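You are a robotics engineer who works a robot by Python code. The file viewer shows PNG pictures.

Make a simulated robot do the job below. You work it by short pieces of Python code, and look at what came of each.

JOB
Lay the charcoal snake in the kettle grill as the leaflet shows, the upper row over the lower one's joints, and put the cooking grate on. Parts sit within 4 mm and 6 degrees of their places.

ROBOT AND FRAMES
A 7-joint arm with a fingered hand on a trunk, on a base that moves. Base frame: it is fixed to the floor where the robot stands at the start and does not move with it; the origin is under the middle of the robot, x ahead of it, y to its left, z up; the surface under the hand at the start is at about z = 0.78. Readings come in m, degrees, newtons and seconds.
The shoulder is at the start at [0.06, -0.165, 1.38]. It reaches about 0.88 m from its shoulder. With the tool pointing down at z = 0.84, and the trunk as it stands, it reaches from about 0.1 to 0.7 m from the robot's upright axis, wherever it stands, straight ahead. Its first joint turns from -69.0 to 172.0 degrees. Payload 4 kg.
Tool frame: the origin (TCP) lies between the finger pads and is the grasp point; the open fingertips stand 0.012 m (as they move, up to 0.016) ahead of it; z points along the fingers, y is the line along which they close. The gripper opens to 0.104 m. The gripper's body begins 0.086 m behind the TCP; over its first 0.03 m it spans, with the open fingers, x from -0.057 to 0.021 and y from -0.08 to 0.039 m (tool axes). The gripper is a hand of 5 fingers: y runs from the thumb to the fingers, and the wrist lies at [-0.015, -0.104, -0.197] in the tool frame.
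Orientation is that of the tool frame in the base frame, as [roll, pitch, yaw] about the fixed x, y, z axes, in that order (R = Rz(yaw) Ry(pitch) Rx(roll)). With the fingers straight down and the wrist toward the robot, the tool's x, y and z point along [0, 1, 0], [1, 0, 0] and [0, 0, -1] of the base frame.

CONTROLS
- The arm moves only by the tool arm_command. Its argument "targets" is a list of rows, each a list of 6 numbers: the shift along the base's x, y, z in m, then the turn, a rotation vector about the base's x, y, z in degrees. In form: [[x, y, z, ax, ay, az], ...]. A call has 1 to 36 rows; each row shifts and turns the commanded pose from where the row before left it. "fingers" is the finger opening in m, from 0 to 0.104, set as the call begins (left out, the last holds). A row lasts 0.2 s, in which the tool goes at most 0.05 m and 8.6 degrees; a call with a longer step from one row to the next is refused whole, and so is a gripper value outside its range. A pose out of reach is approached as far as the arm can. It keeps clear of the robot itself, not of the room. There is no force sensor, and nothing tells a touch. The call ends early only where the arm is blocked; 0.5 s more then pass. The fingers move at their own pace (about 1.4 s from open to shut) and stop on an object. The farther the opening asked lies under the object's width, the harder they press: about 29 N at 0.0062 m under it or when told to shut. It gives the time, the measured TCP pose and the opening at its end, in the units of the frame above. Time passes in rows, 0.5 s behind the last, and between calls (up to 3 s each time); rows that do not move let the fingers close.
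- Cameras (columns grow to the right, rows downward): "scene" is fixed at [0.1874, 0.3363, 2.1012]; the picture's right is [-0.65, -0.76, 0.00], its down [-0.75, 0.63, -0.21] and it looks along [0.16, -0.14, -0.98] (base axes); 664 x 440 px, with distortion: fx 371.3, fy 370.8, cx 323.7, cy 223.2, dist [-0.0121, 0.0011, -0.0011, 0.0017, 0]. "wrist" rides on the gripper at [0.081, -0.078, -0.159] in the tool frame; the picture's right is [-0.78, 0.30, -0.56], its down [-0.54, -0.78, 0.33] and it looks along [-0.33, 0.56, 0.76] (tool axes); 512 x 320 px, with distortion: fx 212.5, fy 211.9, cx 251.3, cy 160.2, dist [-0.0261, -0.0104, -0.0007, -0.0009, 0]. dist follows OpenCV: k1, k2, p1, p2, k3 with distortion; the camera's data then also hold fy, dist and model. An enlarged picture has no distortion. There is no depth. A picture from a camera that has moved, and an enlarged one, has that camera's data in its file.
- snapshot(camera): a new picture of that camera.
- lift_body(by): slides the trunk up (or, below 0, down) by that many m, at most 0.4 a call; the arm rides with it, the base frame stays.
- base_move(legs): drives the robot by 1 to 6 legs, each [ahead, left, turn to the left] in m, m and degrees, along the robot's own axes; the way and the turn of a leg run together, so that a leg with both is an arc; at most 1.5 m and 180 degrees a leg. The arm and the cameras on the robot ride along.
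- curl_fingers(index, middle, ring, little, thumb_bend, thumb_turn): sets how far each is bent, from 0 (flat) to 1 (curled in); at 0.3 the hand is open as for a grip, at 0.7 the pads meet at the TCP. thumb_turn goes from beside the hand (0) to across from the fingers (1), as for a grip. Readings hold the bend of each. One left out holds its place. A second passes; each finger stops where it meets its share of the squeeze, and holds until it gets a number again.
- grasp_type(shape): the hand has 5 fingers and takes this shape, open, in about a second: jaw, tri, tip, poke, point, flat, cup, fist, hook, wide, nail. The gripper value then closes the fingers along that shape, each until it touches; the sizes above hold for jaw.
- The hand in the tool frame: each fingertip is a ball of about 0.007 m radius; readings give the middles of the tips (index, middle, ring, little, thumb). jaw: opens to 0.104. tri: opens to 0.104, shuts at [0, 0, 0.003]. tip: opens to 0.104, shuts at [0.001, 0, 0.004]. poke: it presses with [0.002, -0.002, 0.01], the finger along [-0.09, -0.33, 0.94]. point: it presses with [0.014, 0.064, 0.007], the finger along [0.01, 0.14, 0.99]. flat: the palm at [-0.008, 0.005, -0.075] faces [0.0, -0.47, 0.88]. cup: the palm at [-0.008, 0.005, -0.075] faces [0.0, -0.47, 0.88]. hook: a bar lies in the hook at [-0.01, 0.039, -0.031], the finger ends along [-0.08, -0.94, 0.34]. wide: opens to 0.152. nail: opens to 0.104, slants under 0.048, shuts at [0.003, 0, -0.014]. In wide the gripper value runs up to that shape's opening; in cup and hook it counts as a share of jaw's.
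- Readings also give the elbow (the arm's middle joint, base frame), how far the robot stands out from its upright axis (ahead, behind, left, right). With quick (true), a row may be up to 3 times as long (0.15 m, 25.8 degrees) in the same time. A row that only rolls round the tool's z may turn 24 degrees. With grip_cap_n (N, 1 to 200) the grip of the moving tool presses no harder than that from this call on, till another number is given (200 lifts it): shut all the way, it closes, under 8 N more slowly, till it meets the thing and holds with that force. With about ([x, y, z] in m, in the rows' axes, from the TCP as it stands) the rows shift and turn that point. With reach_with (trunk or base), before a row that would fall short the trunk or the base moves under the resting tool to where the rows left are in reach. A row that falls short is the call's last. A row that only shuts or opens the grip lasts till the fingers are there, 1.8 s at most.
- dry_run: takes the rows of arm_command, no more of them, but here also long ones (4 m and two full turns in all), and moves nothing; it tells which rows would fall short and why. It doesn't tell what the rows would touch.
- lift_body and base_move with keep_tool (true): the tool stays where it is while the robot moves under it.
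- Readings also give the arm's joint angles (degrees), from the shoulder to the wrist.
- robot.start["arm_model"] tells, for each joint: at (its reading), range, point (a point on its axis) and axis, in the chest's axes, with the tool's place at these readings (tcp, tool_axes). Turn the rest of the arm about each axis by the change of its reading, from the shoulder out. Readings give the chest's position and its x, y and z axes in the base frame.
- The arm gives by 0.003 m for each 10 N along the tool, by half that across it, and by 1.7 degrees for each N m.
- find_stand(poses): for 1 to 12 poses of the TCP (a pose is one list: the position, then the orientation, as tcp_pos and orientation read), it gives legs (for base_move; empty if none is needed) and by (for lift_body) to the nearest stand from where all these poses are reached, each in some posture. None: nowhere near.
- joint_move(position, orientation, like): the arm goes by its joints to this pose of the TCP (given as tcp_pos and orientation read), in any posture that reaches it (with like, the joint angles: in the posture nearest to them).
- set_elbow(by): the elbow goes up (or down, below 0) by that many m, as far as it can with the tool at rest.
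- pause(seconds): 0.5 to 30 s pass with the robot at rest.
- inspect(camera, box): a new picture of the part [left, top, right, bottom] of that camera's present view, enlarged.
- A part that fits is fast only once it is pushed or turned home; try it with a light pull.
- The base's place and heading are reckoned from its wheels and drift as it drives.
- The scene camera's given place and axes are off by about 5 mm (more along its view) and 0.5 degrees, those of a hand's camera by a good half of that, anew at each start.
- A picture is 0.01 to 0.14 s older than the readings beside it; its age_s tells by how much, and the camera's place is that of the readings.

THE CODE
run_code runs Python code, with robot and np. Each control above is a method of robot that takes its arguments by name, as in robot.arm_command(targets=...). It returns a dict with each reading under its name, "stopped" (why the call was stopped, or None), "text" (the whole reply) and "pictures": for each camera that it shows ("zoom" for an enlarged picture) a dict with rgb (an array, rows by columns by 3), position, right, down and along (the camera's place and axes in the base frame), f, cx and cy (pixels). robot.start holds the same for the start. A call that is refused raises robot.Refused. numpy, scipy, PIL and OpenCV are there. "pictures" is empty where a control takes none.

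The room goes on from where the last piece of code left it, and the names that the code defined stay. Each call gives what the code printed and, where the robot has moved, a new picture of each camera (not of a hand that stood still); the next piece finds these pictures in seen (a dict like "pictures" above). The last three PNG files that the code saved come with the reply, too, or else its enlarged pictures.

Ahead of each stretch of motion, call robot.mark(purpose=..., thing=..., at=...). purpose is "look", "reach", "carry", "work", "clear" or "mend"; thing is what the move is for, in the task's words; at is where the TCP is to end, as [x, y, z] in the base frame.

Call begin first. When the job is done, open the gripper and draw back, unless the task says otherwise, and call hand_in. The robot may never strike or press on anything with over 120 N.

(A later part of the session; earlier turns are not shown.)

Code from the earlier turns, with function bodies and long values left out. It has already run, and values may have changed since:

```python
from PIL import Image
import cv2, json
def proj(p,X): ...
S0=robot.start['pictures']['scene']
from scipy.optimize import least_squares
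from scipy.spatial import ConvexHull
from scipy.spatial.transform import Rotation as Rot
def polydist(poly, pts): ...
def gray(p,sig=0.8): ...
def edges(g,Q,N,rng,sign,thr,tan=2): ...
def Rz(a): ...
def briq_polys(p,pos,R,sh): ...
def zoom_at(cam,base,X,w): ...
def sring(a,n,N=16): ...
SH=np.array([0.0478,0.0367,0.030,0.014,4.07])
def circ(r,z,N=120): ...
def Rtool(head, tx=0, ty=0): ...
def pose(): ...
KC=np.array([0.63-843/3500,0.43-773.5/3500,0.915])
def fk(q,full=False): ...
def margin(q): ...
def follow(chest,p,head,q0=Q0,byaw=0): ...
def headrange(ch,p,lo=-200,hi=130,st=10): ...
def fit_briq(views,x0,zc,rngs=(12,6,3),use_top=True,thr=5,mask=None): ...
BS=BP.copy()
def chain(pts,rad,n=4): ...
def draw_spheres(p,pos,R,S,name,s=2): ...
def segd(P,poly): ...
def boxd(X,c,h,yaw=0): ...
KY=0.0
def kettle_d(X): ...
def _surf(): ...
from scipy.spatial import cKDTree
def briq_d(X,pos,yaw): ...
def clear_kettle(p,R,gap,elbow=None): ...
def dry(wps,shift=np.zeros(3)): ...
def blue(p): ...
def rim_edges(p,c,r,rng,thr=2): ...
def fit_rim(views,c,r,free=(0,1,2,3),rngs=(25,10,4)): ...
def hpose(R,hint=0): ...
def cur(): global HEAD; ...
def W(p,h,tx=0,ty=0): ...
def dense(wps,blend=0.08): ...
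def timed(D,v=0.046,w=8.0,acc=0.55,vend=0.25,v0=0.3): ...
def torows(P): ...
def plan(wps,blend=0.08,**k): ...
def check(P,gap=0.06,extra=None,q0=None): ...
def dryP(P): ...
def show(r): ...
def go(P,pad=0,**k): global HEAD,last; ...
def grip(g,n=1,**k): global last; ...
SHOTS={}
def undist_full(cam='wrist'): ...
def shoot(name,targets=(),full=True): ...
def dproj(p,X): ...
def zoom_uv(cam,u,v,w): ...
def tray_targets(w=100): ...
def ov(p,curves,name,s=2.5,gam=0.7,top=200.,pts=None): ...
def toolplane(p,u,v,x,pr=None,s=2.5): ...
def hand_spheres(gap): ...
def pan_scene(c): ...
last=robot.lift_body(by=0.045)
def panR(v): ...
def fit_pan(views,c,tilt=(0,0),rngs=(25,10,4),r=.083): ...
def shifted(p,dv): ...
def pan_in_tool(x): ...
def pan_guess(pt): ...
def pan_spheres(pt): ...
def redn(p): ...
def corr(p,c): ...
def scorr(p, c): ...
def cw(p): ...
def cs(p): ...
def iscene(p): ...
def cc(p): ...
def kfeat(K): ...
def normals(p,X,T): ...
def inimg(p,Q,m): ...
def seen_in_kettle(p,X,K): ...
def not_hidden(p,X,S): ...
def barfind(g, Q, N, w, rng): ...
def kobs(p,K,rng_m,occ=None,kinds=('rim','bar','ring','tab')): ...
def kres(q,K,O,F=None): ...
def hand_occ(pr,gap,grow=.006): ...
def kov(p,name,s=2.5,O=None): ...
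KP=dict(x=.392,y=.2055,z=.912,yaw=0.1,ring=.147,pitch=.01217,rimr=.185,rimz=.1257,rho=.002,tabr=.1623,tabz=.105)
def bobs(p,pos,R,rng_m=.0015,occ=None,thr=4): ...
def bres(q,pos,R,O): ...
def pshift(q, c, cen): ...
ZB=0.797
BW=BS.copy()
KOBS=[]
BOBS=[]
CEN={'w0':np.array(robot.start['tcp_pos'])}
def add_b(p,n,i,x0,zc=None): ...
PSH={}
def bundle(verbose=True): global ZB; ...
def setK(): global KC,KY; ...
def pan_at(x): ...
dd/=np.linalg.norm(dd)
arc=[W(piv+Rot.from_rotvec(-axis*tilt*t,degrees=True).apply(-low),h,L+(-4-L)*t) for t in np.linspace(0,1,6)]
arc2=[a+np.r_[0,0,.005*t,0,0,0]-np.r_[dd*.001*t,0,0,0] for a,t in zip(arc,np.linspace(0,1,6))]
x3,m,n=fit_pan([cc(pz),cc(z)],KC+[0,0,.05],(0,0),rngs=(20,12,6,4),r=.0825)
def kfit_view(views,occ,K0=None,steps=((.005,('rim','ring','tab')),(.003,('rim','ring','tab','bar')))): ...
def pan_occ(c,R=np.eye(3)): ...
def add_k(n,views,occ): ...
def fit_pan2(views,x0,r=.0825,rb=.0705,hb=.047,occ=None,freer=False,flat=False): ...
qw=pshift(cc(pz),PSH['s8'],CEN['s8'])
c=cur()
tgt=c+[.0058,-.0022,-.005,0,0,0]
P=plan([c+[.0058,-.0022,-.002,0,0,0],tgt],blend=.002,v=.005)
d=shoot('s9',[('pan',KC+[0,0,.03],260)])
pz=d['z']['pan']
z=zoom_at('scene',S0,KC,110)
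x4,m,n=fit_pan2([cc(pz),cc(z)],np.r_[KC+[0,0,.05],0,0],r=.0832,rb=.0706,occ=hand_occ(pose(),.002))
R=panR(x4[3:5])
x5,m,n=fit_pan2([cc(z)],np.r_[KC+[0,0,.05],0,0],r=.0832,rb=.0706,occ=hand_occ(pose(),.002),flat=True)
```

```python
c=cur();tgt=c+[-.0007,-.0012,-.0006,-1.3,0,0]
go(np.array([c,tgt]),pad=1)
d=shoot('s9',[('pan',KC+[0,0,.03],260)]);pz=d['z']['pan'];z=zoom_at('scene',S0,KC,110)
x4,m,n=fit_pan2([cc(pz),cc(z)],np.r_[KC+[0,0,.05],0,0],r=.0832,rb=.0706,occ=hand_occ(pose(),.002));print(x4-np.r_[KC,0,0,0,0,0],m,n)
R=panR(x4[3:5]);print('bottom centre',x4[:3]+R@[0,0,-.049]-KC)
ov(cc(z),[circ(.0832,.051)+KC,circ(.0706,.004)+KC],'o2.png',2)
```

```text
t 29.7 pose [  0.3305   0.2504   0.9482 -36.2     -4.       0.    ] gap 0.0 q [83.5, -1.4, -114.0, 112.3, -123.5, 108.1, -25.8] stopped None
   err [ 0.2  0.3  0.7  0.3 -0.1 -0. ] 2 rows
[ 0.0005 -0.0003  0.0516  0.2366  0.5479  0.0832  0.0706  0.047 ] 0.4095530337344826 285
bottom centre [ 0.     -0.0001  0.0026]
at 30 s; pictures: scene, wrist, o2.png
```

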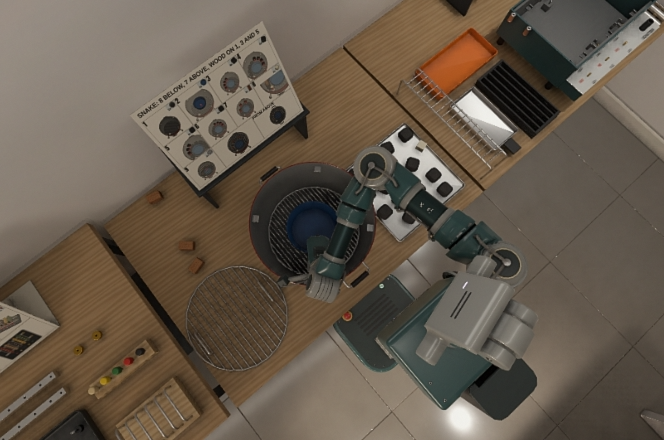

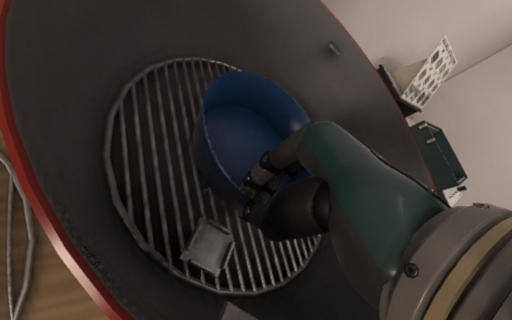

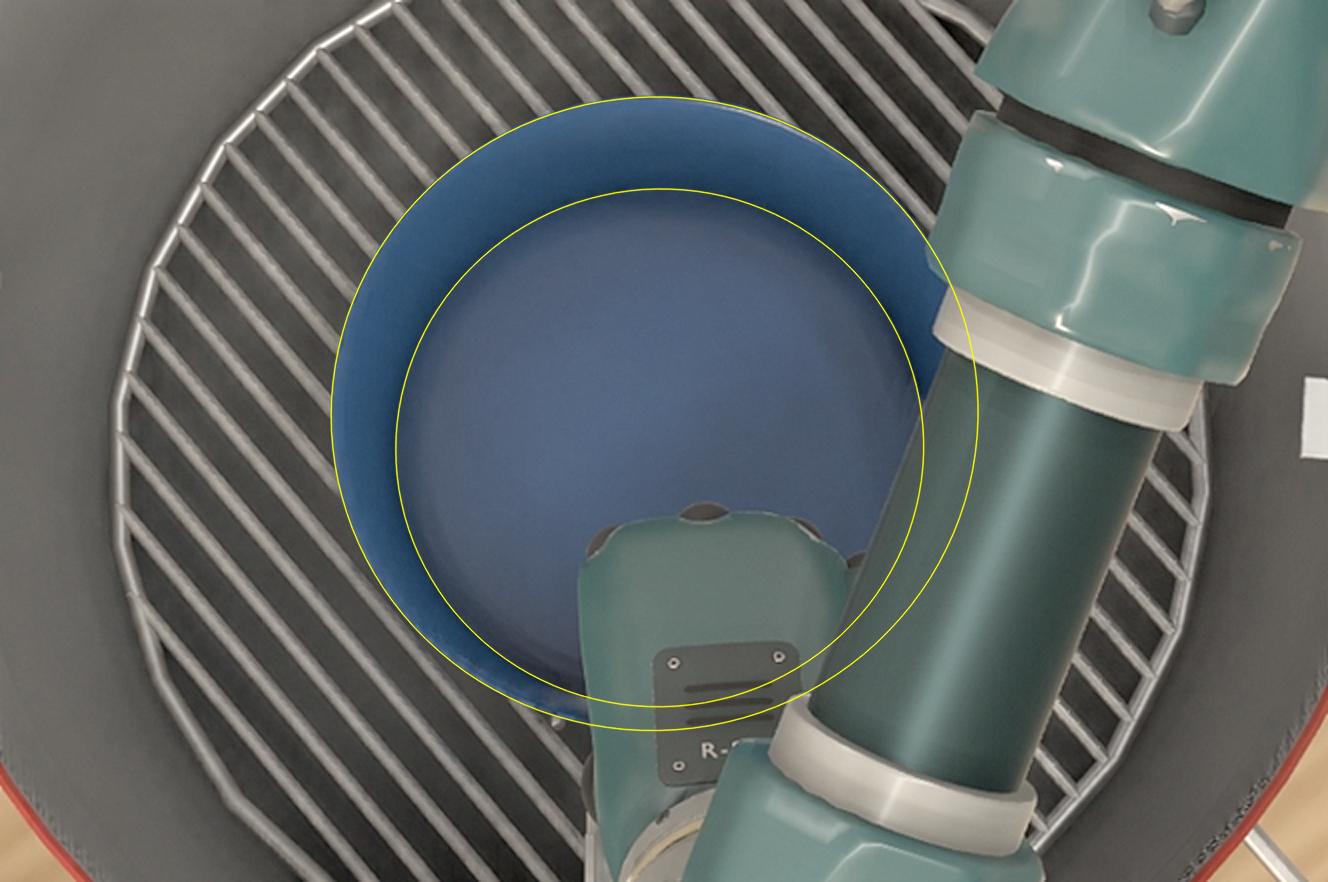

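```python
RS=.1175*KP['ring']/.1475
def slot(th,z=0.015): return KC+Rz(th+KY)@[RS,0,z]
def refit_tray(ids):
    for i in ids:
        z=zoom_at('scene',S0,np.r_[BW[i,:2],ZB],50);x,m,n=fit_briq([cc(z)],BW[i],ZB,(15,7,3));print(i,x,round(m,2),n)
        if m<1.2: BW[i]=x
fitted={b[2] for b in BOBS}
off=np.mean([BW[i]-BS[i] for i in fitted],0);print(off)
for i in range(15):
    if i not in fitted: BW[i]=BS[i]+off
refit_tray([2])
GZ=0.008   # TCP above the briquette's middle
def grasp_pose(b,k,s,ty=0,tx=0):
    h=BW[b,2]+90*k;return W(np.r_[BW[b,:2],ZB+GZ]+Rz(h)@[0,s,0],h,tx,ty)
def up_(w,dz): return w+[0,0,dz,0,0,0]
G=grasp_pose(2,0,.006);c=cur()
wp=[W(c[:3]+[.004,-.003,.07],c[3],-2),W([.38,.17,1.10],-34),W([.46,-.08,1.09],-26),up_(G,.14),up_(G,.05)]
P=plan(wp);print(len(P),check(P,.062),dryP(P))
robot.mark(purpose='clear',thing='water pan',at=list(wp[0][:3]))
grip(0.03)
z=zoom_at('scene',S0,KC,110);x5,m,n=fit_pan2([cc(z)],np.r_[KC+[0,0,.051],0,0],r=.0832,rb=.0706,occ=hand_occ(pose(),.03),flat=True);print('scene only',x5-np.r_[KC,0,0,0,0,0],m,n)
```

```text
[-0.      0.0001  0.1015]
2 [  0.4707  -0.2135 -18.9278] 0.47 114
18 (np.float64(0.0178), 57, 0) ok
t 31.4 pose [  0.3304   0.2494   0.9483 -36.2     -3.8     -0.    ] gap 0.0297 q [83.4, -1.3, -114.0, 112.3, -123.5, 107.9, -25.8] stopped None
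   tips [[0.0081, 0.0218, 0.0038], [-0.0087, 0.0215, 0.0036], [-0.0252, -0.0072, -0.0561], [-0.036, -0.0082, -0.0621], [-0.0002, -0.0232, 0.003]] bend [0.59, 0.59, 0.95, 0.96, 0.58, 1.0]
scene only [0.0003 0.0019 0.0535 0.     0.     0.0832 0.0706 0.047 ] 0.2861309654779376 196
at 31 s; pictures: scene, wrist, 441_zoom.png, 444_zoom.png
```

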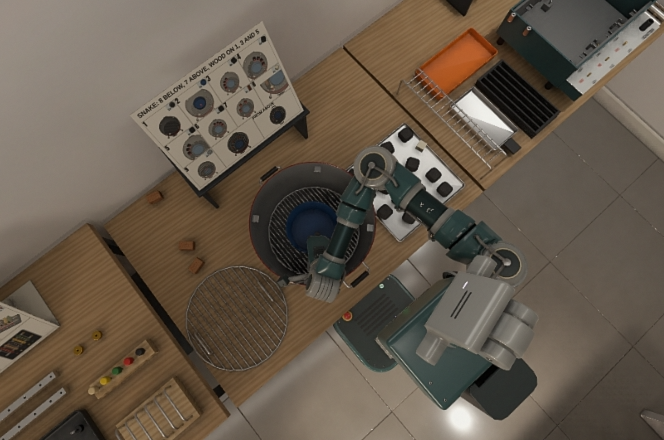

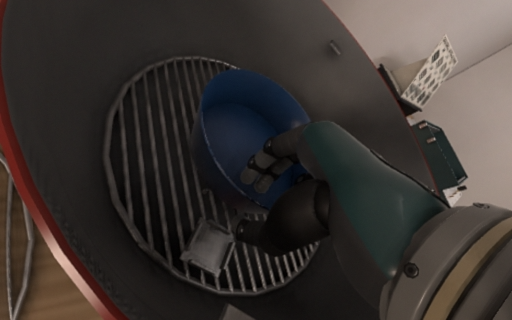

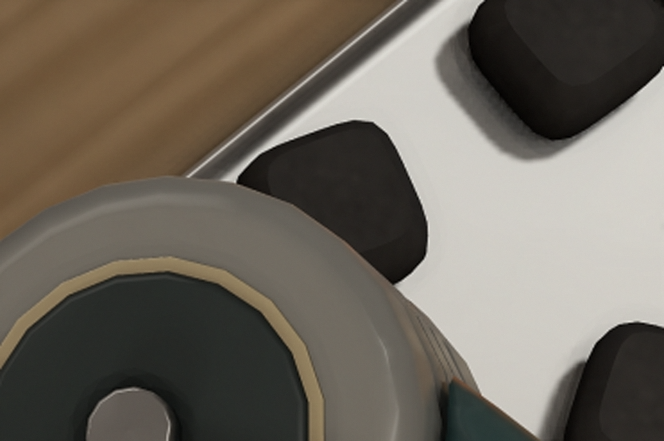

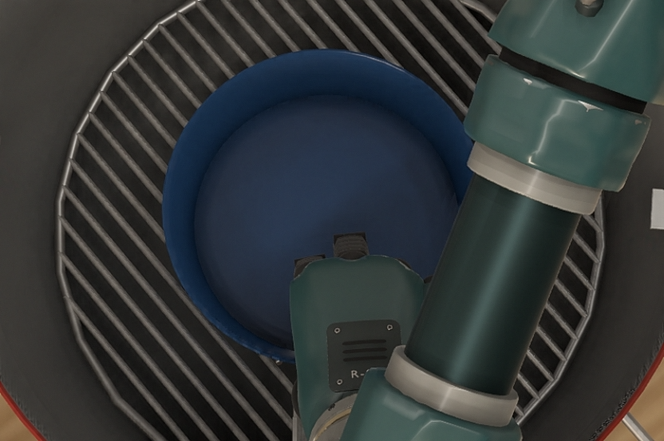

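```python
robot.mark(purpose='reach',thing='briquette for lower row 1',at=list(G[:3]))
P=plan(wp);go(P,pad=1,fingers=.064)
def look_tray(name,b):
    d=shoot(name,tray_targets(150));occ=hand_occ(pose(),last['finger_gap'],.003);out={}
    for (k,i),p in d['z'].items():
        q=cc(p);x=BW[i].copy()
        try:
            for rng in (.006,.003,.0015):
                O=bobs(p,np.r_[x[:2],ZB],Rz(x[2]),rng,occ)
                s=least_squares(lambda v:bres(q,np.r_[v[:2],ZB],Rz(v[2]),O),x,loss='cauchy',f_scale=rng*150,x_scale=[1e-3,1e-3,1]);x=s.x
        except Exception as e: continue
        m=np.median(np.abs(s.fun));out[i]=(x,m,O,p)
        print(' b',i,np.round((x-BW[i])*[1e3,1e3,1],1),round(m,2),len(O[0]),len(O[1]))
    return out
LT=look_tray('p1',2)
x,m,O,p=LT[2];ov(cc(p),briq_polys(cc(p),np.r_[x[:2],ZB],Rz(x[2]),SH),'o.png',2.5,.6,150.,np.r_[O[0],O[1]])
z=zoom_at('scene',S0,KC,110);x5,m,n=fit_pan2([cc(z)],np.r_[KC+[0,0,.051],0,0],r=.0832,rb=.0706,flat=True);print('pan',x5-np.r_[KC,0,0,0,0,0],m,n)
ov(cc(z),[circ(.0832,.051)+KC,circ(.0706,.004)+KC],'o2.png',2)
```

```text
t 36.0 pose [  0.4739  -0.2079   0.8533 -19.1     -0.2      0.3   ] gap 0.0622 q [80.0, 66.8, -122.5, 95.0, -152.9, 36.6, -87.2] stopped None
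   err [ 1.3 -0.1 -0.6 -0.2 -0.2  0.3] 18 rows
 b 0 [ 0.3  3.6 -0.2] 0.26 65 31
 b 1 [-0.3  2.6 -0.8] 0.42 100 54
 b 2 [ 0.   0.9 -0.5] 0.3 82 12
numpy/_core/fromnumeric.py:3860: RuntimeWarning: Mean of empty slice.
  return _methods._mean(a, axis=axis, dtype=dtype,
numpy/_core/_methods.py:144: RuntimeWarning: invalid value encountered in scalar divide
  ret = ret.dtype.type(ret / rcount)
 b 3 [0. 0. 0.] nan 0 0
 b 4 [6.  4.5 2. ] 0.13 19 1
 b 6 [-1.9  1.3  1. ] 0.19 34 20
 b 7 [-1.9 -0.1 -0.9] 0.3 44 23
pan [0.0004 0.0018 0.0536 0.     0.     0.0832 0.0706 0.047 ] 0.18967460703372296 300
at 36 s; pictures: scene, wrist, o.png, o2.png
```

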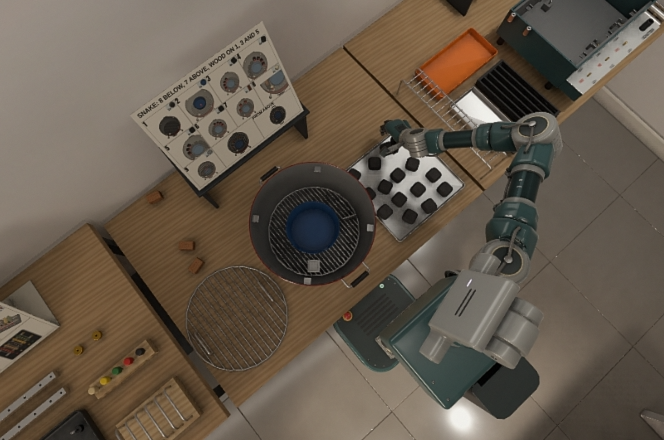

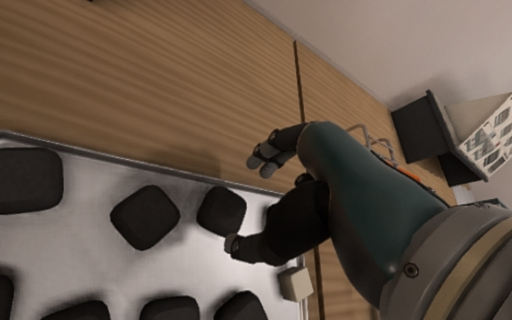

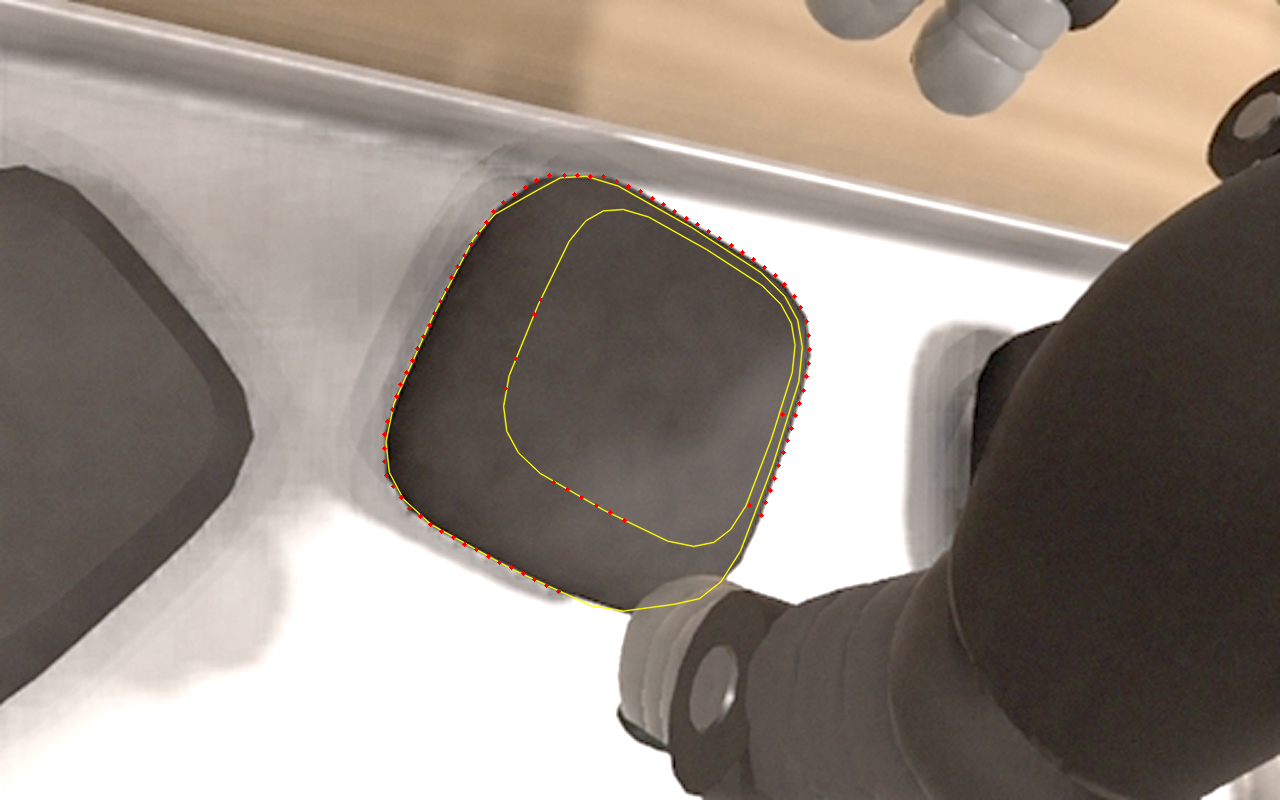

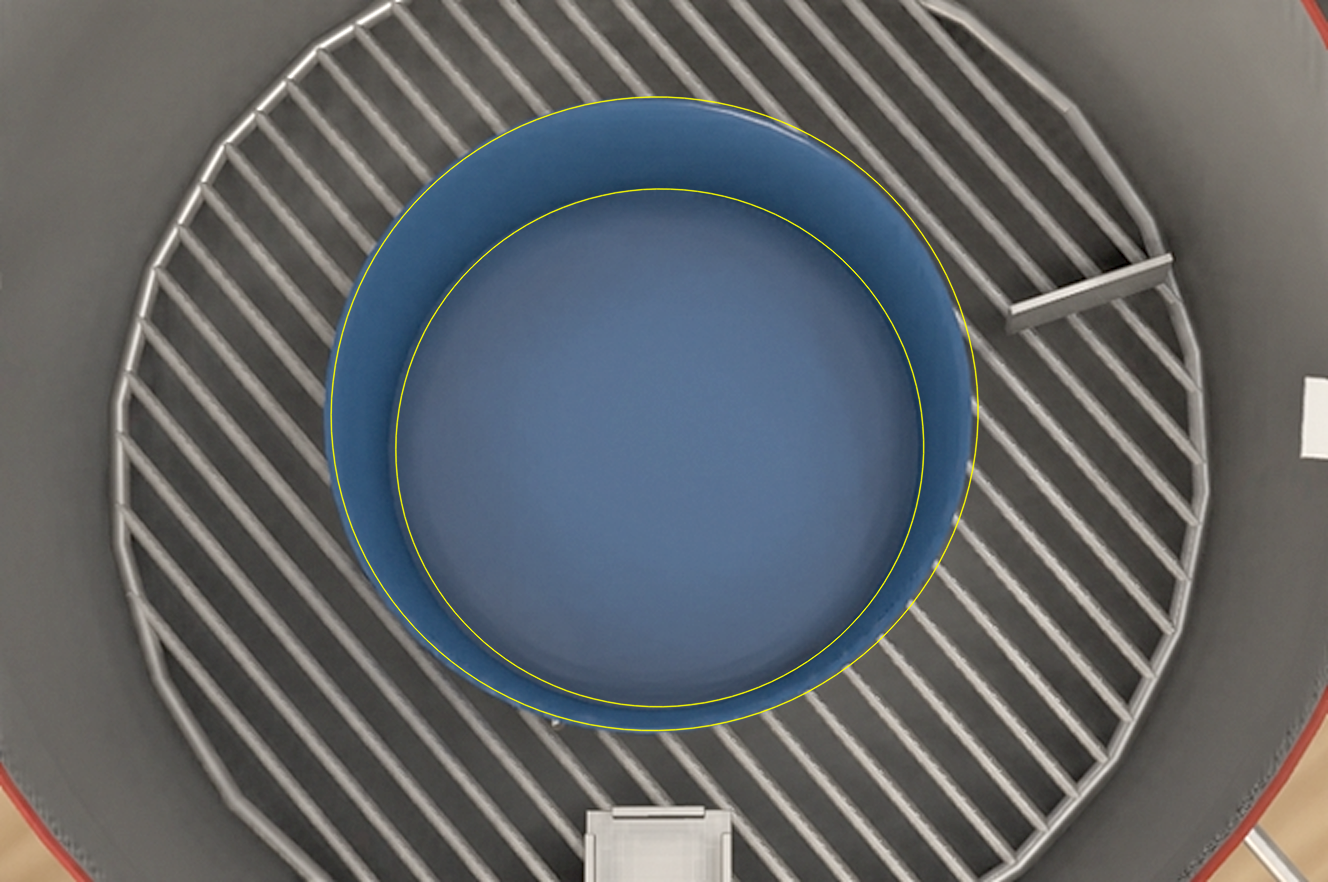

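```python
PAN_XY=np.array([.0008,.0016])
def add_tray(n,LT,minpts=40):
    CEN[n]=SHOTS[n]['pose'][0]
    for i,(x,m,O,p) in LT.items():
        if m<0.6 and len(O[0])>=minpts: BOBS.append((p,n,i,O))
add_tray('p1',LT,30);bundle();setK()
def obs_cam(p,n): return cs(p) if n=='scene' else pshift(cw(p),PSH[n],CEN[n])
def prof_pts(v,N=24):
    h,n=v[:2];zs=[0,.003,.006,.009,.012,h/2];rs=v[2:8]
    rings=[(r,-z) for r,z in zip(rs[::-1],zs[::-1])]+[(r,z) for r,z in zip(rs[1:],zs[1:])]
    return [np.c_[sring(a,n,N),np.full(N,z)] for a,z in rings]
QS=[obs_cam(p,n) for p,n,i,O in BOBS]
for N in (16,20,24,32):
    def res(v):
        rs=prof_pts(v,N);A=np.vstack(rs);o=[]
        for q,(p,n,i,O) in zip(QS,BOBS):
            pos=np.r_[BW[i,:2],v[8]];R=Rz(BW[i,2])
            o+=[polydist(proj(q,A@R.T+pos),O[0])/O[2]*1e3,polydist(proj(q,rs[-1]@R.T+pos),O[1])/O[2]*1e3]
        o.append((v[2]-v[3])*np.array([300.]));return np.concatenate(o)
    s=least_squares(res,[.03,4,.0239,.0239,.0238,.0228,.021,.0183,ZB],loss='cauchy',f_scale=.2,x_scale=[1e-3,.3]+[1e-3]*7,diff_step=1e-3);print(N,s.x,s.cost,np.median(np.abs(s.fun)))
x,m,O,p=LT[1];q=obs_cam(p,'p1');rs=prof_pts(s.x);pos=np.r_[BW[1,:2],s.x[8]];R=Rz(BW[1,2])
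ov(q,[proj(q,np.vstack(rs)@R.T+pos),proj(q,rs[-1]@R.T+pos)],'o.png',2.5,.6,110.)
x,m,O,p=LT[0];ov(p,[],'o2.png',2.5,.6,110.)
```

```text
cost 88.07253704611655 w [ 0.0013  0.0002 -0.001   0.1406  0.2693 -0.0724] [0.0014 0.0014 0.0015 0.0912 0.0768 0.0909] 
s [ 0.0021 -0.0061 -0.0113  0.0809  0.0321  0.209 ] [0.0019 0.0019 0.0023 0.0542 0.0799 0.1086] 
K {'x': 0.3892, 'y': 0.2065, 'z': 0.9164, 'yaw': 0.3292, 'ring': 0.1457, 'pitch': 0.012, 'rimr': 0.1835, 'rimz': 0.1258, 'tabr': 0.1606, 'tabz': 0.1046} [0.0012 0.0014 0.0017 0.1136] ZB 0.7980868860832461 0.0016891959812246169
w0 [ 0.1   0.04 -0.89 -0.04  0.09 -0.06]
s1 [-0.03 -0.32  0.43  0.    0.01 -0.02]
s7 [ 0.18  0.9   1.14  0.   -0.01  0.05]
s8 [-0.41  0.69  0.13 -0.03 -0.01 -0.01]
p1 [ 0.34 -0.98 -1.42 -0.02 -0.02  0.01]
16 [0.0303 4.1037 0.0243 0.0243 0.0222 0.0231 0.0219 0.0184 0.7981] 44.68113291173695 0.1311144191187157
20 [0.0303 4.1458 0.0242 0.0242 0.0235 0.023  0.0218 0.0183 0.7981] 44.392635361878845 0.13019199635519663
24 [0.0302 4.1291 0.0241 0.0242 0.0233 0.023  0.0217 0.0182 0.7981] 40.37697825835661 0.11795570882350542
32 [0.0302 4.1418 0.0241 0.0241 0.0203 0.023  0.0148 0.0182 0.7981] 38.13579170758503 0.10928027573724225
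at 36 s; pictures: o.png, o2.png
```

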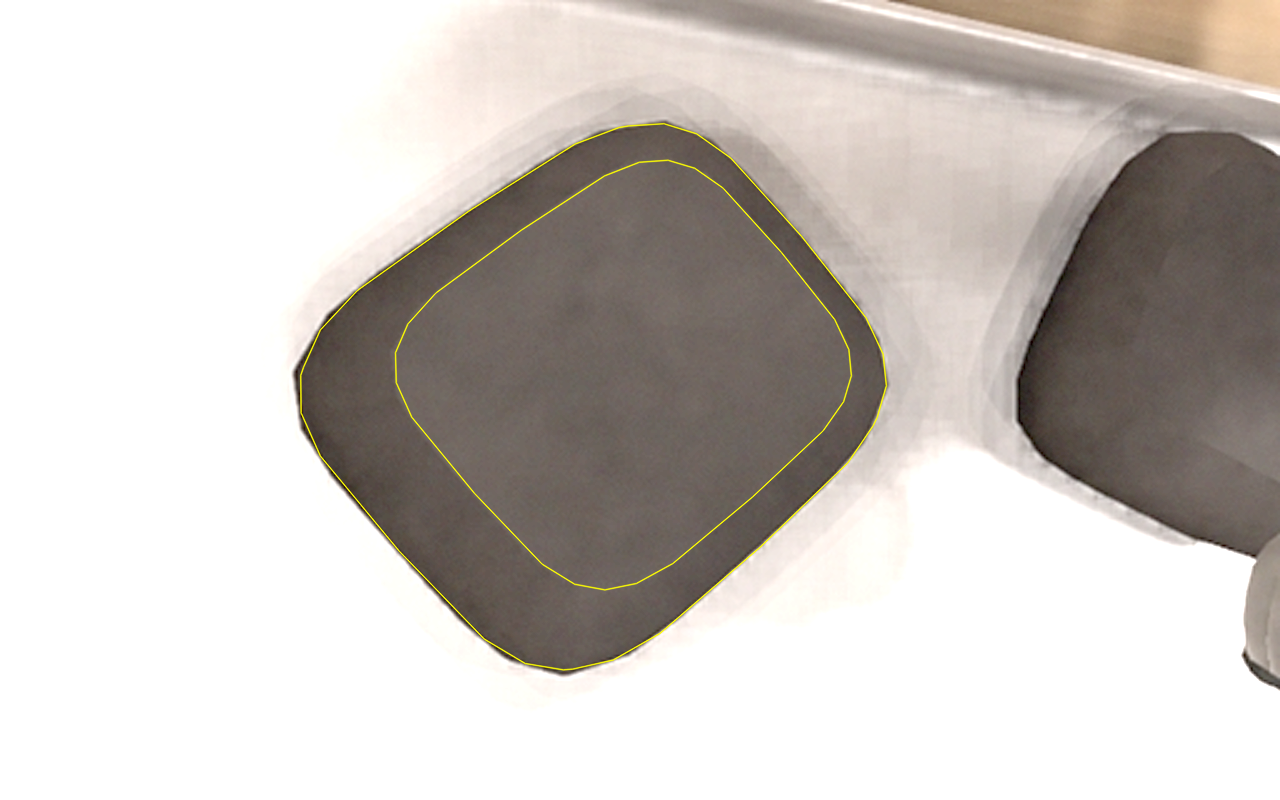

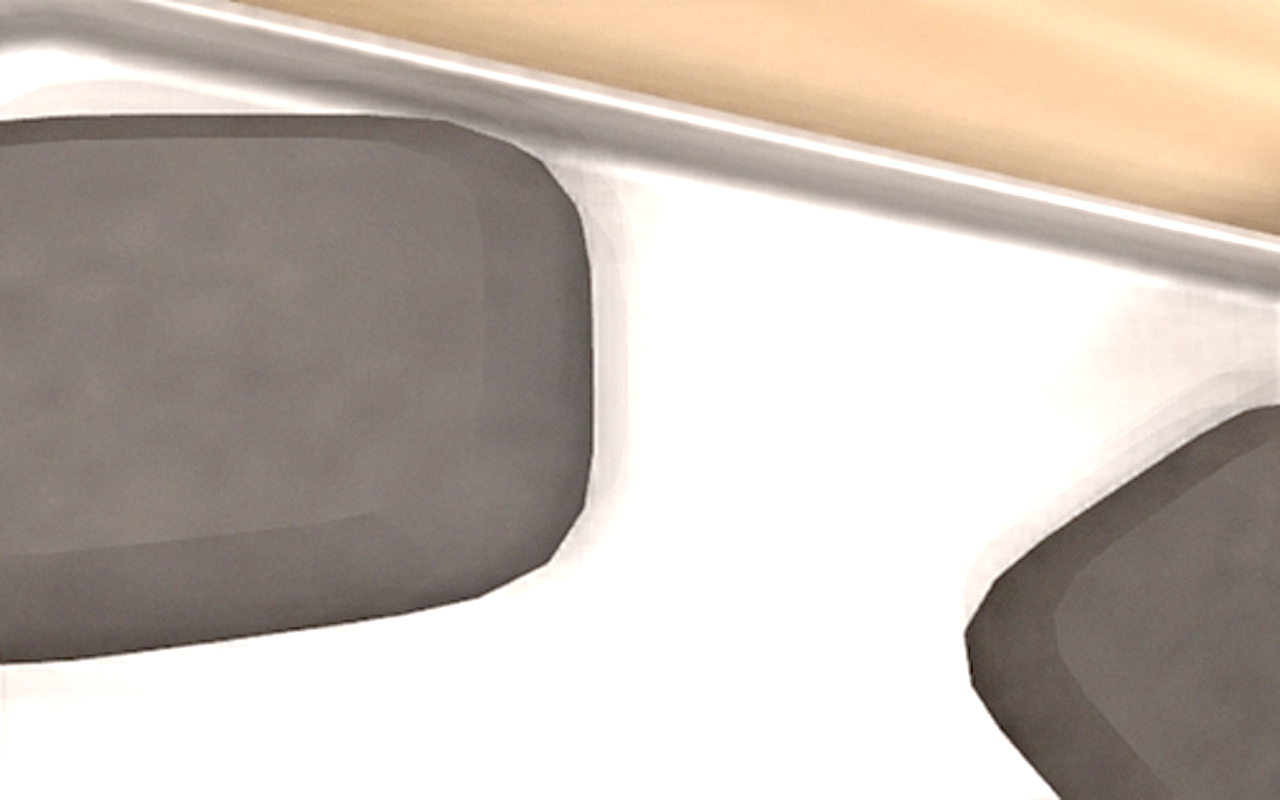

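```python
def uring(a,n,N=24):
    t=np.linspace(0,2*np.pi,N,endpoint=False);c,s=np.cos(t),np.sin(t);r=a/(np.abs(c)**n+np.abs(s)**n)**(1/n);return np.c_[r*c,r*s]
def prof2(v,N=24):
    h,n,a,z1,a2,z2,a3=v[:7]
    return [np.c_[uring(r,n,N),np.full(N,z)] for r,z in [(a3,-h/2),(a2,-z2),(a,-z1),(a,z1),(a2,z2),(a3,h/2)]]
best=None
for N in (24,32):
    def res(v):
        rs=prof2(v,N);A=np.vstack(rs);o=[]
        for q,(p,n,i,O) in zip(QS,BOBS):
            pos=np.r_[BW[i,:2],v[7]];R=Rz(BW[i,2])
            o+=[polydist(proj(q,A@R.T+pos),O[0])/O[2]*1e3,polydist(proj(q,rs[-1]@R.T+pos),O[1])/O[2]*1e3]
        return np.concatenate(o)
    s=least_squares(res,[.0302,4.1,.0241,.003,.023,.009,.0182,ZB],loss='cauchy',f_scale=.2,x_scale=[1e-3,.3]+[1e-3]*6,diff_step=1e-3);print(N,s.x,s.cost)
    if best is None or s.cost<best[0]: best=(s.cost,s.x,N)
_RS=prof2(best[1],best[2])
def briq_pts(sh): return _RS
_H=ConvexHull(np.vstack(_RS));_T=cKDTree(_surf())
bundle(False);setK();RS=.1175*KP['ring']/.1475
x=LT[2][0];print(BW[2],ZB)
GZ=.0095
G=grasp_pose(2,0,.006);print(G)
P=plan([up_(G,.02),G],v=.03);print(check(P,.062),dryP(P))
go(P)
grip(0.03,1,grip_cap_n=9)
def inhand_view(name):
    p0,R0=pose();d=shoot(name,[('h',p0+R0@[-.004,0,.008],130)]);return d['z']['h']
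hz=inhand_view('g1');ov(cc(hz),briq_polys(cc(hz),np.r_[BW[2,:2],ZB],Rz(BW[2,2]),SH),'o.png',2.5,.6,130.)
```

```text
24 [0.0303 4.653  0.0241 0.0028 0.0226 0.01   0.0182 0.7981] 42.10431454516035
32 [0.0303 4.4424 0.024  0.0027 0.0226 0.0099 0.0182 0.7981] 34.33775194205884
cost 197.32821791938048 w [ 0.0011 -0.     -0.0007  0.1276  0.2688 -0.0597] [0.0014 0.0014 0.0015 0.0923 0.0775 0.0911] 
s [ 0.0022 -0.0062 -0.0121  0.0806  0.0157  0.1957] [0.0019 0.0019 0.0023 0.0542 0.0804 0.1089] 
K {'x': 0.3895, 'y': 0.2064, 'z': 0.9164, 'yaw': 0.3139, 'ring': 0.1456, 'pitch': 0.012, 'rimr': 0.1834, 'rimz': 0.1257, 'tabr': 0.1605, 'tabz': 0.1046} [0.0012 0.0014 0.0017 0.114 ] ZB 0.7984812034491059 0.001689029320252299
[  0.4721  -0.2115 -19.1095] 0.7984812034491059
[  0.474   -0.2058   0.808  -19.1095   0.       0.    ]
(np.float64(0.1), 64, 0) ok
t 37.1 pose [  0.4741  -0.2048   0.8085 -19.1     -0.      -0.1   ] gap 0.0622 q [72.6, 62.3, -120.5, 88.9, -158.7, 34.4, -80.8] stopped None
   err [ 0.1  1.   0.5  0.  -0.  -0.1] 3 rows
t 38.4 pose [  0.474   -0.2049   0.8083 -19.1     -0.      -0.2   ] gap 0.0446 q [72.5, 62.3, -120.5, 88.9, -158.7, 34.4, -80.8] stopped None
   tips [[0.0077, 0.0288, 0.0042], [-0.0088, 0.0291, 0.004], [-0.0261, -0.0071, -0.0603], [-0.0362, -0.0068, -0.0662], [-0.0003, -0.0291, 0.0034]] bend [0.53, 0.53, 0.98, 1.0, 0.52, 1.0]
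at 38 s; pictures: scene, wrist, o.png
```

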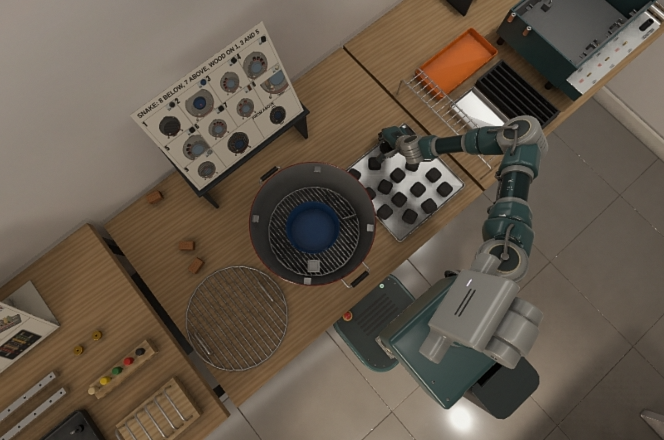

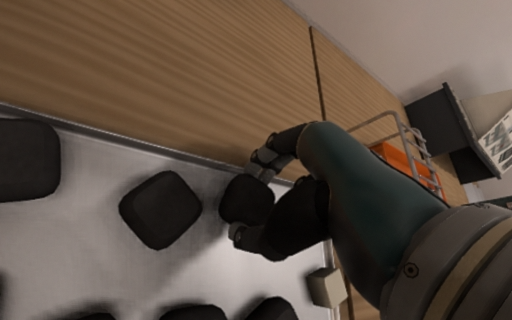

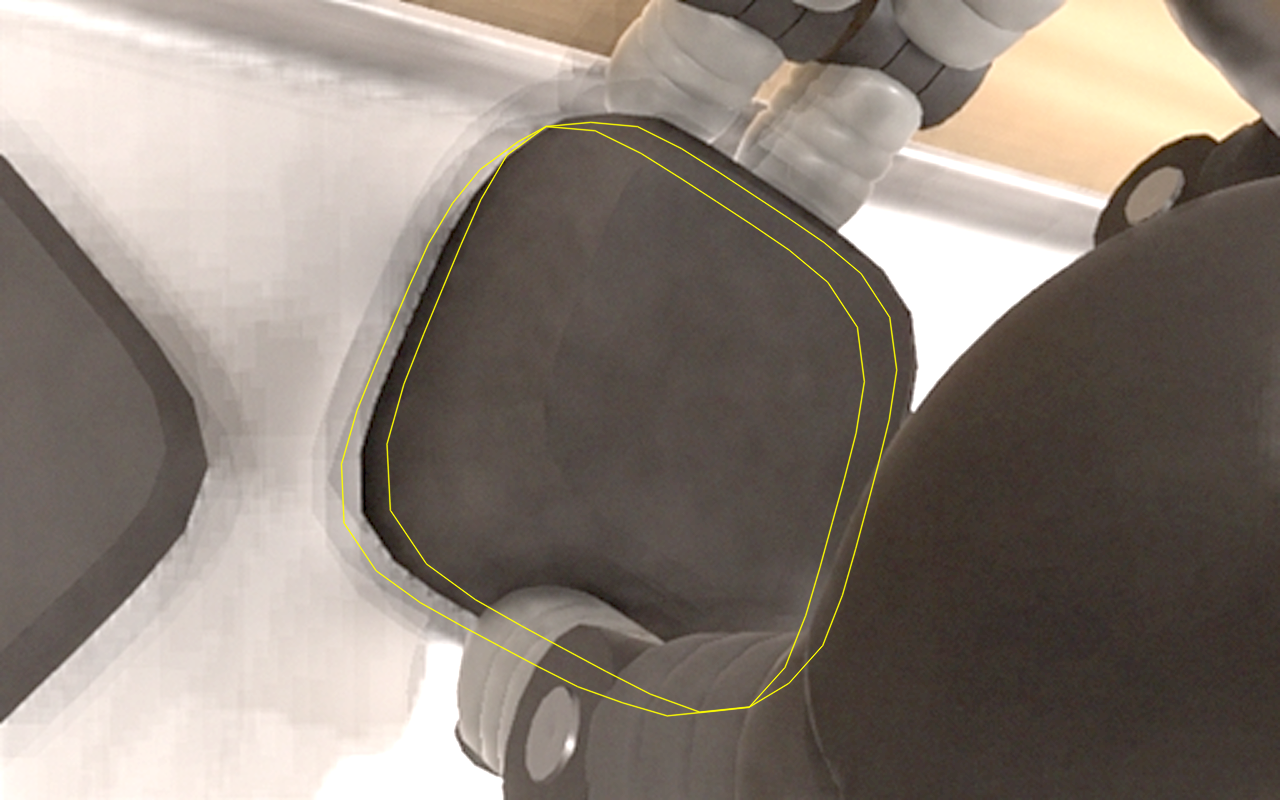

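```python
def briq_polys(p,pos,R,sh=None):
    r=[proj(p,x@R.T+pos) for x in _RS];return np.vstack(r),r[-1]
bundle(False);setK();RS=.1175*KP['ring']/.1475
def Rb(x): return Rot.from_rotvec([x[4],x[5],0],degrees=True).as_matrix()@Rz(x[3])
def finger_occ(grow=.002):
    S=hand_occ(pose(),last['finger_gap'],grow);p0,R0=pose()
    return np.r_[S,np.c_[np.array([[0,-.022,-.06],[0,-.015,-.075]])@R0.T+p0,[.019,.02]]]
def lgray(p):
    return p
def fit6(ps,x0,sig=(.01,.01,.003,20,3,3),occ=None,rngs=(.004,.002,.001),thr=1.5):
    x=np.array(x0,float);qs=[cc(p) for p in ps]
    for rng in rngs:
        OO=[bobs(p,x[:3],Rb(x),rng,occ,thr) for p in ps]
        def res(v):
            r=np.concatenate([bres(q,v[:3],Rb(v),O) for q,O in zip(qs,OO)])/(rng*150)
            return np.r_[np.sign(r)*np.sqrt(np.log1p(r*r))*.6,(v-x0)/sig]
        s=least_squares(res,x,x_scale=[1e-3]*3+[1]*3);x=s.x
    r=np.concatenate([bres(q,x[:3],Rb(x),O) for q,O in zip(qs,OO)])
    return x,round(np.median(np.abs(r)),2),OO
def to_tool(x):
    p0,R0=pose();return R0.T@(x[:3]-p0),R0.T@Rb(x)
def from_tool(t,pr=None):
    p0,R0=pr or pose();R=R0@t[1];n=R[:,2];a=np.cross([0,0,1],n);a=np.degrees(a)
    M=Rot.from_rotvec([a[0],a[1],0],degrees=True).as_matrix().T@R
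    return np.r_[p0+R0@t[0],np.degrees(np.arctan2(M[1,0],M[0,0])),a[:2]]
def descr(t):
    M=Rtool(0)@t[1];yaw=(np.degrees(np.arctan2(M[1,0],M[0,0]))+45)%90-45
    return f'in tool mm {np.round(t[0]*1e3,1)} yaw {yaw:.1f} tilt {np.round(np.degrees(t[1][:2,2]),1)}'
def showfit(p,x,O,name='o.png'): ov(cc(p),briq_polys(cc(p),x[:3],Rb(x)),name,2.2,.6,110.,np.r_[O[0],O[1]])
x,m,OO=fit6([hz],np.r_[BW[2,:2],ZB,BW[2,2],0,0],occ=finger_occ());IH=to_tool(x);print(x,m,descr(IH));showfit(hz,x,OO[0])
```

```text
cost 53.590893602629976 w [ 0.0012 -0.0001 -0.0008  0.1446  0.2733 -0.0603] [0.0014 0.0014 0.0015 0.0901 0.0759 0.0905] 
s [ 0.0023 -0.006  -0.0116  0.0747  0.0227  0.202 ] [0.0019 0.0019 0.0022 0.0539 0.0766 0.1073] 
K {'x': 0.3895, 'y': 0.2065, 'z': 0.9167, 'yaw': 0.3216, 'ring': 0.1456, 'pitch': 0.012, 'rimr': 0.1834, 'rimz': 0.1257, 'tabr': 0.1606, 'tabz': 0.1045} [0.0012 0.0014 0.0017 0.1127] ZB 0.7989133594052931 0.0016645640480516515
[  0.4726  -0.2124   0.8008 -19.7852  -0.3199  -0.3174] 0.03 in tool mm [-7.5  1.1  7.6] yaw -0.7 tilt [-0.  -0.4]
at 38 s; pictures: o.png
```

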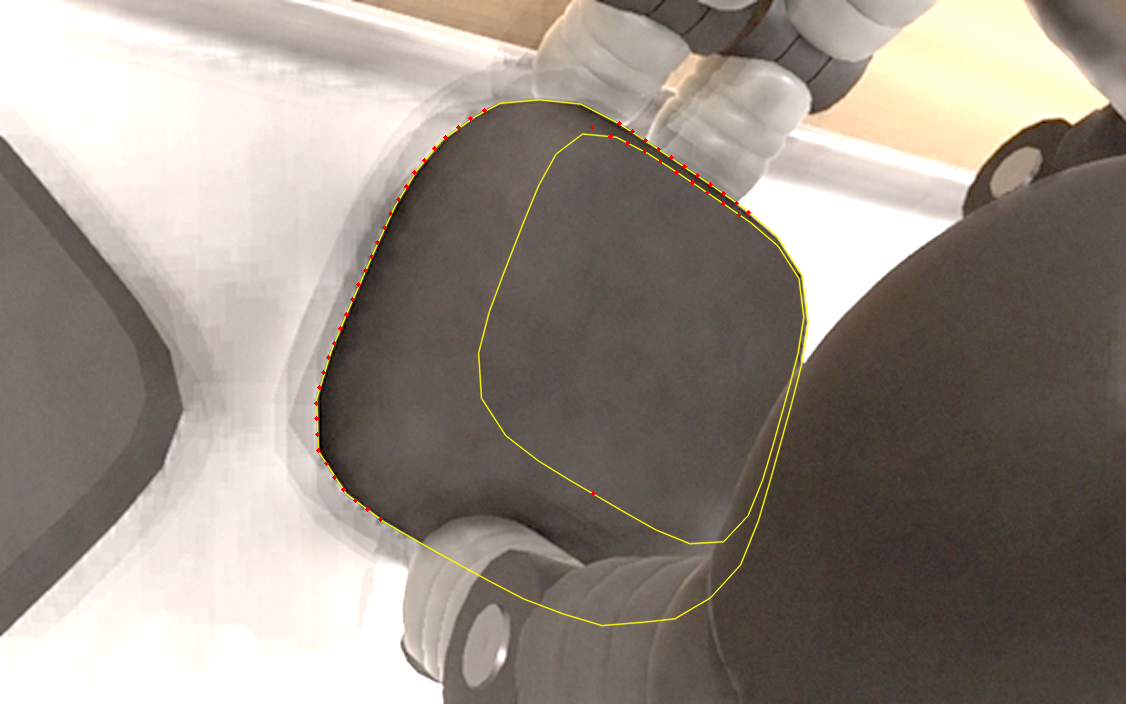

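```python
print('ring pin',toolplane(cc(hz),1155,195,-.018))
hs=zoom_at('scene',S0,pose()[0]+[0,0,.04],50)
Image.fromarray(cv2.resize((255*np.clip(hs['rgb']/150.,0,1)**0.6).astype(np.uint8),None,fx=1.5,fy=1.5,interpolation=cv2.INTER_CUBIC)).save('o.png')
h2=zoom_uv('wrist',295,175,70);Image.fromarray(cv2.resize((255*np.clip(h2['rgb']/120.,0,1)**0.6).astype(np.uint8),None,fx=2,fy=2,interpolation=cv2.INTER_CUBIC)).save('o2.png')
```

```text
ring pin [-0.018   0.0157 -0.0459]
at 38 s; pictures: o.png, o2.png
```

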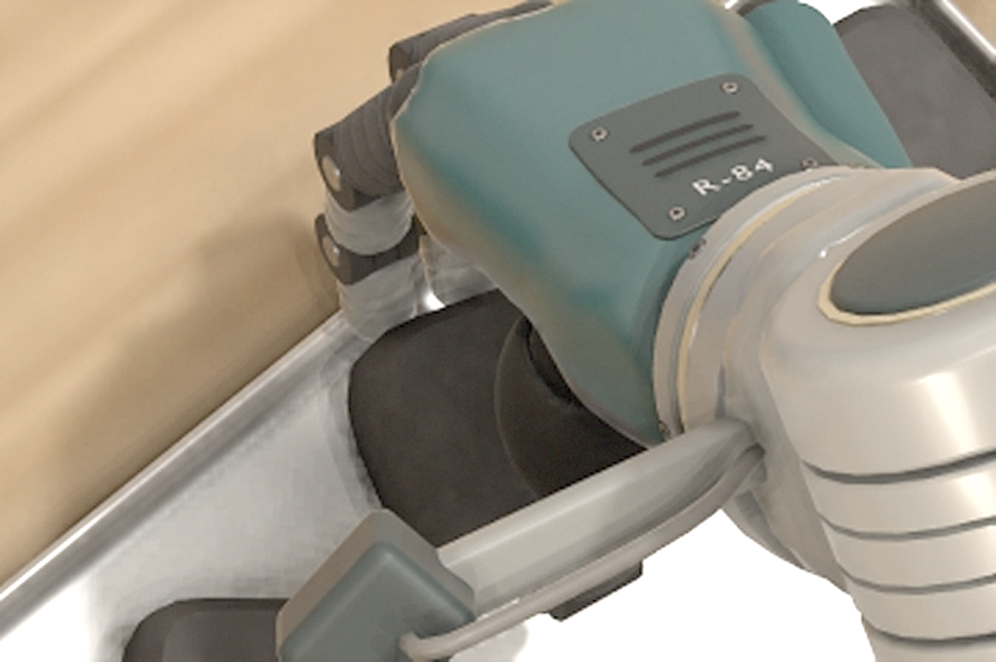

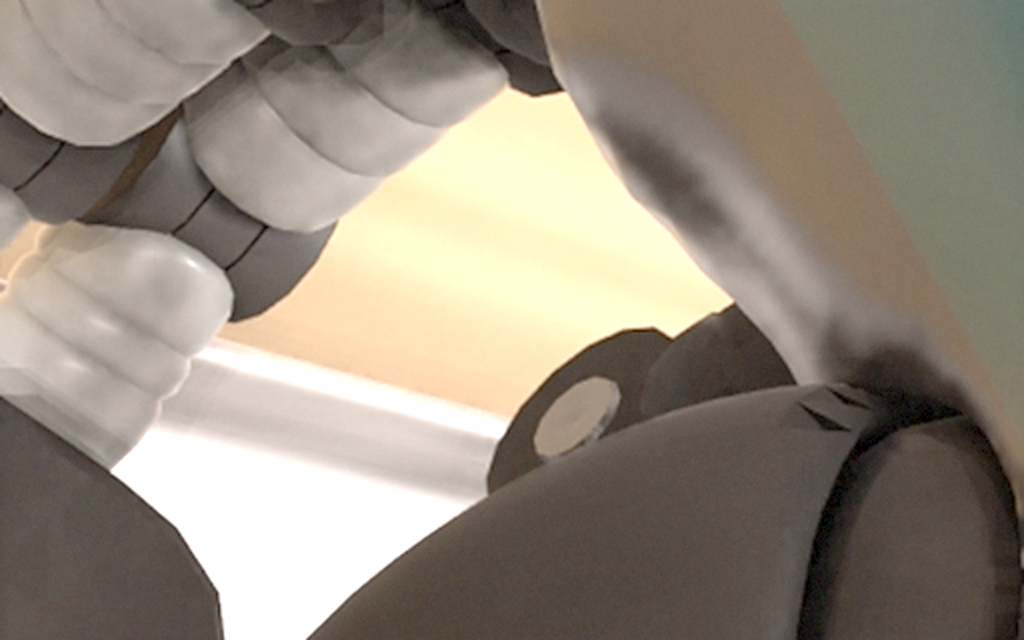

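```python
PLACED={}
def finger_occ(grow=0.):
    p0,R0=pose();g=last['finger_gap'];S=hand_spheres(g)[:10].copy();S[:,3]*=[1.1,1.1,1.1,1.1,1,.9,.85,.8,.8,.8];S[:,:3]=S[:,:3]@R0.T+p0;S[:,3]+=grow;return S
def load_spheres(t):
    X=np.vstack([r[::4] for r in _RS])@t[1].T+t[0];return np.c_[X,np.full(len(X),.0005)]
def pan_d(X):
    Y=X-KC-np.r_[PAN_XY,0];return segd(np.c_[np.hypot(Y[:,0],Y[:,1]),Y[:,2]],np.array([(0,.001),(.0715,.001),(.0822,.0505)]))-.001
def inside_clear(w,gap,skip=()):
    S=hand_spheres(gap);X=S[:,:3]@Rtool(*w[3:]).T+w[:3];o={'pan':round((pan_d(X)-S[:,3]).min()*1e3,1),'kettle':round(clear_kettle(w[:3],Rtool(*w[3:]),gap)[0]*1e3,1)}
    for k,x in PLACED.items():
        d=(briq_d(X,x[:3],x[3])-S[:,3]).min()
        if d<.008 and k not in skip: o[k]=round(d*1e3,1)
    return o
BIAS=np.zeros(3)  # tool x, y in m and yaw: learnt shift at release
def place_pose(th,lv,t,tx=0,ty=0,dk=np.zeros(3),hint=None,pos=None):
    h0=th-90 if hint is None else hint
    M=Rtool(h0,tx,ty)@t[1];yaw=np.degrees(np.arctan2(M[1,0],M[0,0]));h=h0+((th+KY-BIAS[2]-yaw+45)%90-45)
    R=Rtool(h,tx,ty);c=(slot(th,.01515+.0303*lv) if pos is None else pos)+dk-Rtool(h)@[BIAS[0],BIAS[1],0]
    return W(c-R@t[0],h,tx,ty)
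ZX=1.092
def carry_plan(Pp,hover=.037,mid=None,**k):
    c=cur();f=lambda t:c[3:]*(1-t)+Pp[3:]*t
    e=np.r_[Pp[:2]-KC[:2]];e=-e/np.linalg.norm(e)*.012
    m=mid if mid is not None else [np.clip(c[0]*.6+.17,.38,.46),min(-.07,c[1]*.5-.03)]
    wp=[np.r_[c[:2],c[2]+.06,c[3:]],np.r_[m,ZX+.01,f(.3)],np.r_[Pp[:2]+e,ZX+.008,Pp[3:]],up_(Pp,hover)]
    return plan(wp,blend=.075,**k)
Pp=place_pose(115,0,IH);print(Pp,inside_clear(Pp,.052))
P=carry_plan(Pp);r=dryP(P);print(len(P),check(P,.046,load_spheres(IH)),r)
```

```text
[ 0.3357  0.3176  0.9394 26.0075  0.      0.    ] {'pan': np.float64(-1.8), 'kettle': np.float64(12.2)}
21 (np.float64(0.0194), 6, 20) ok
at 38 s; pictures: scene, wrist
```

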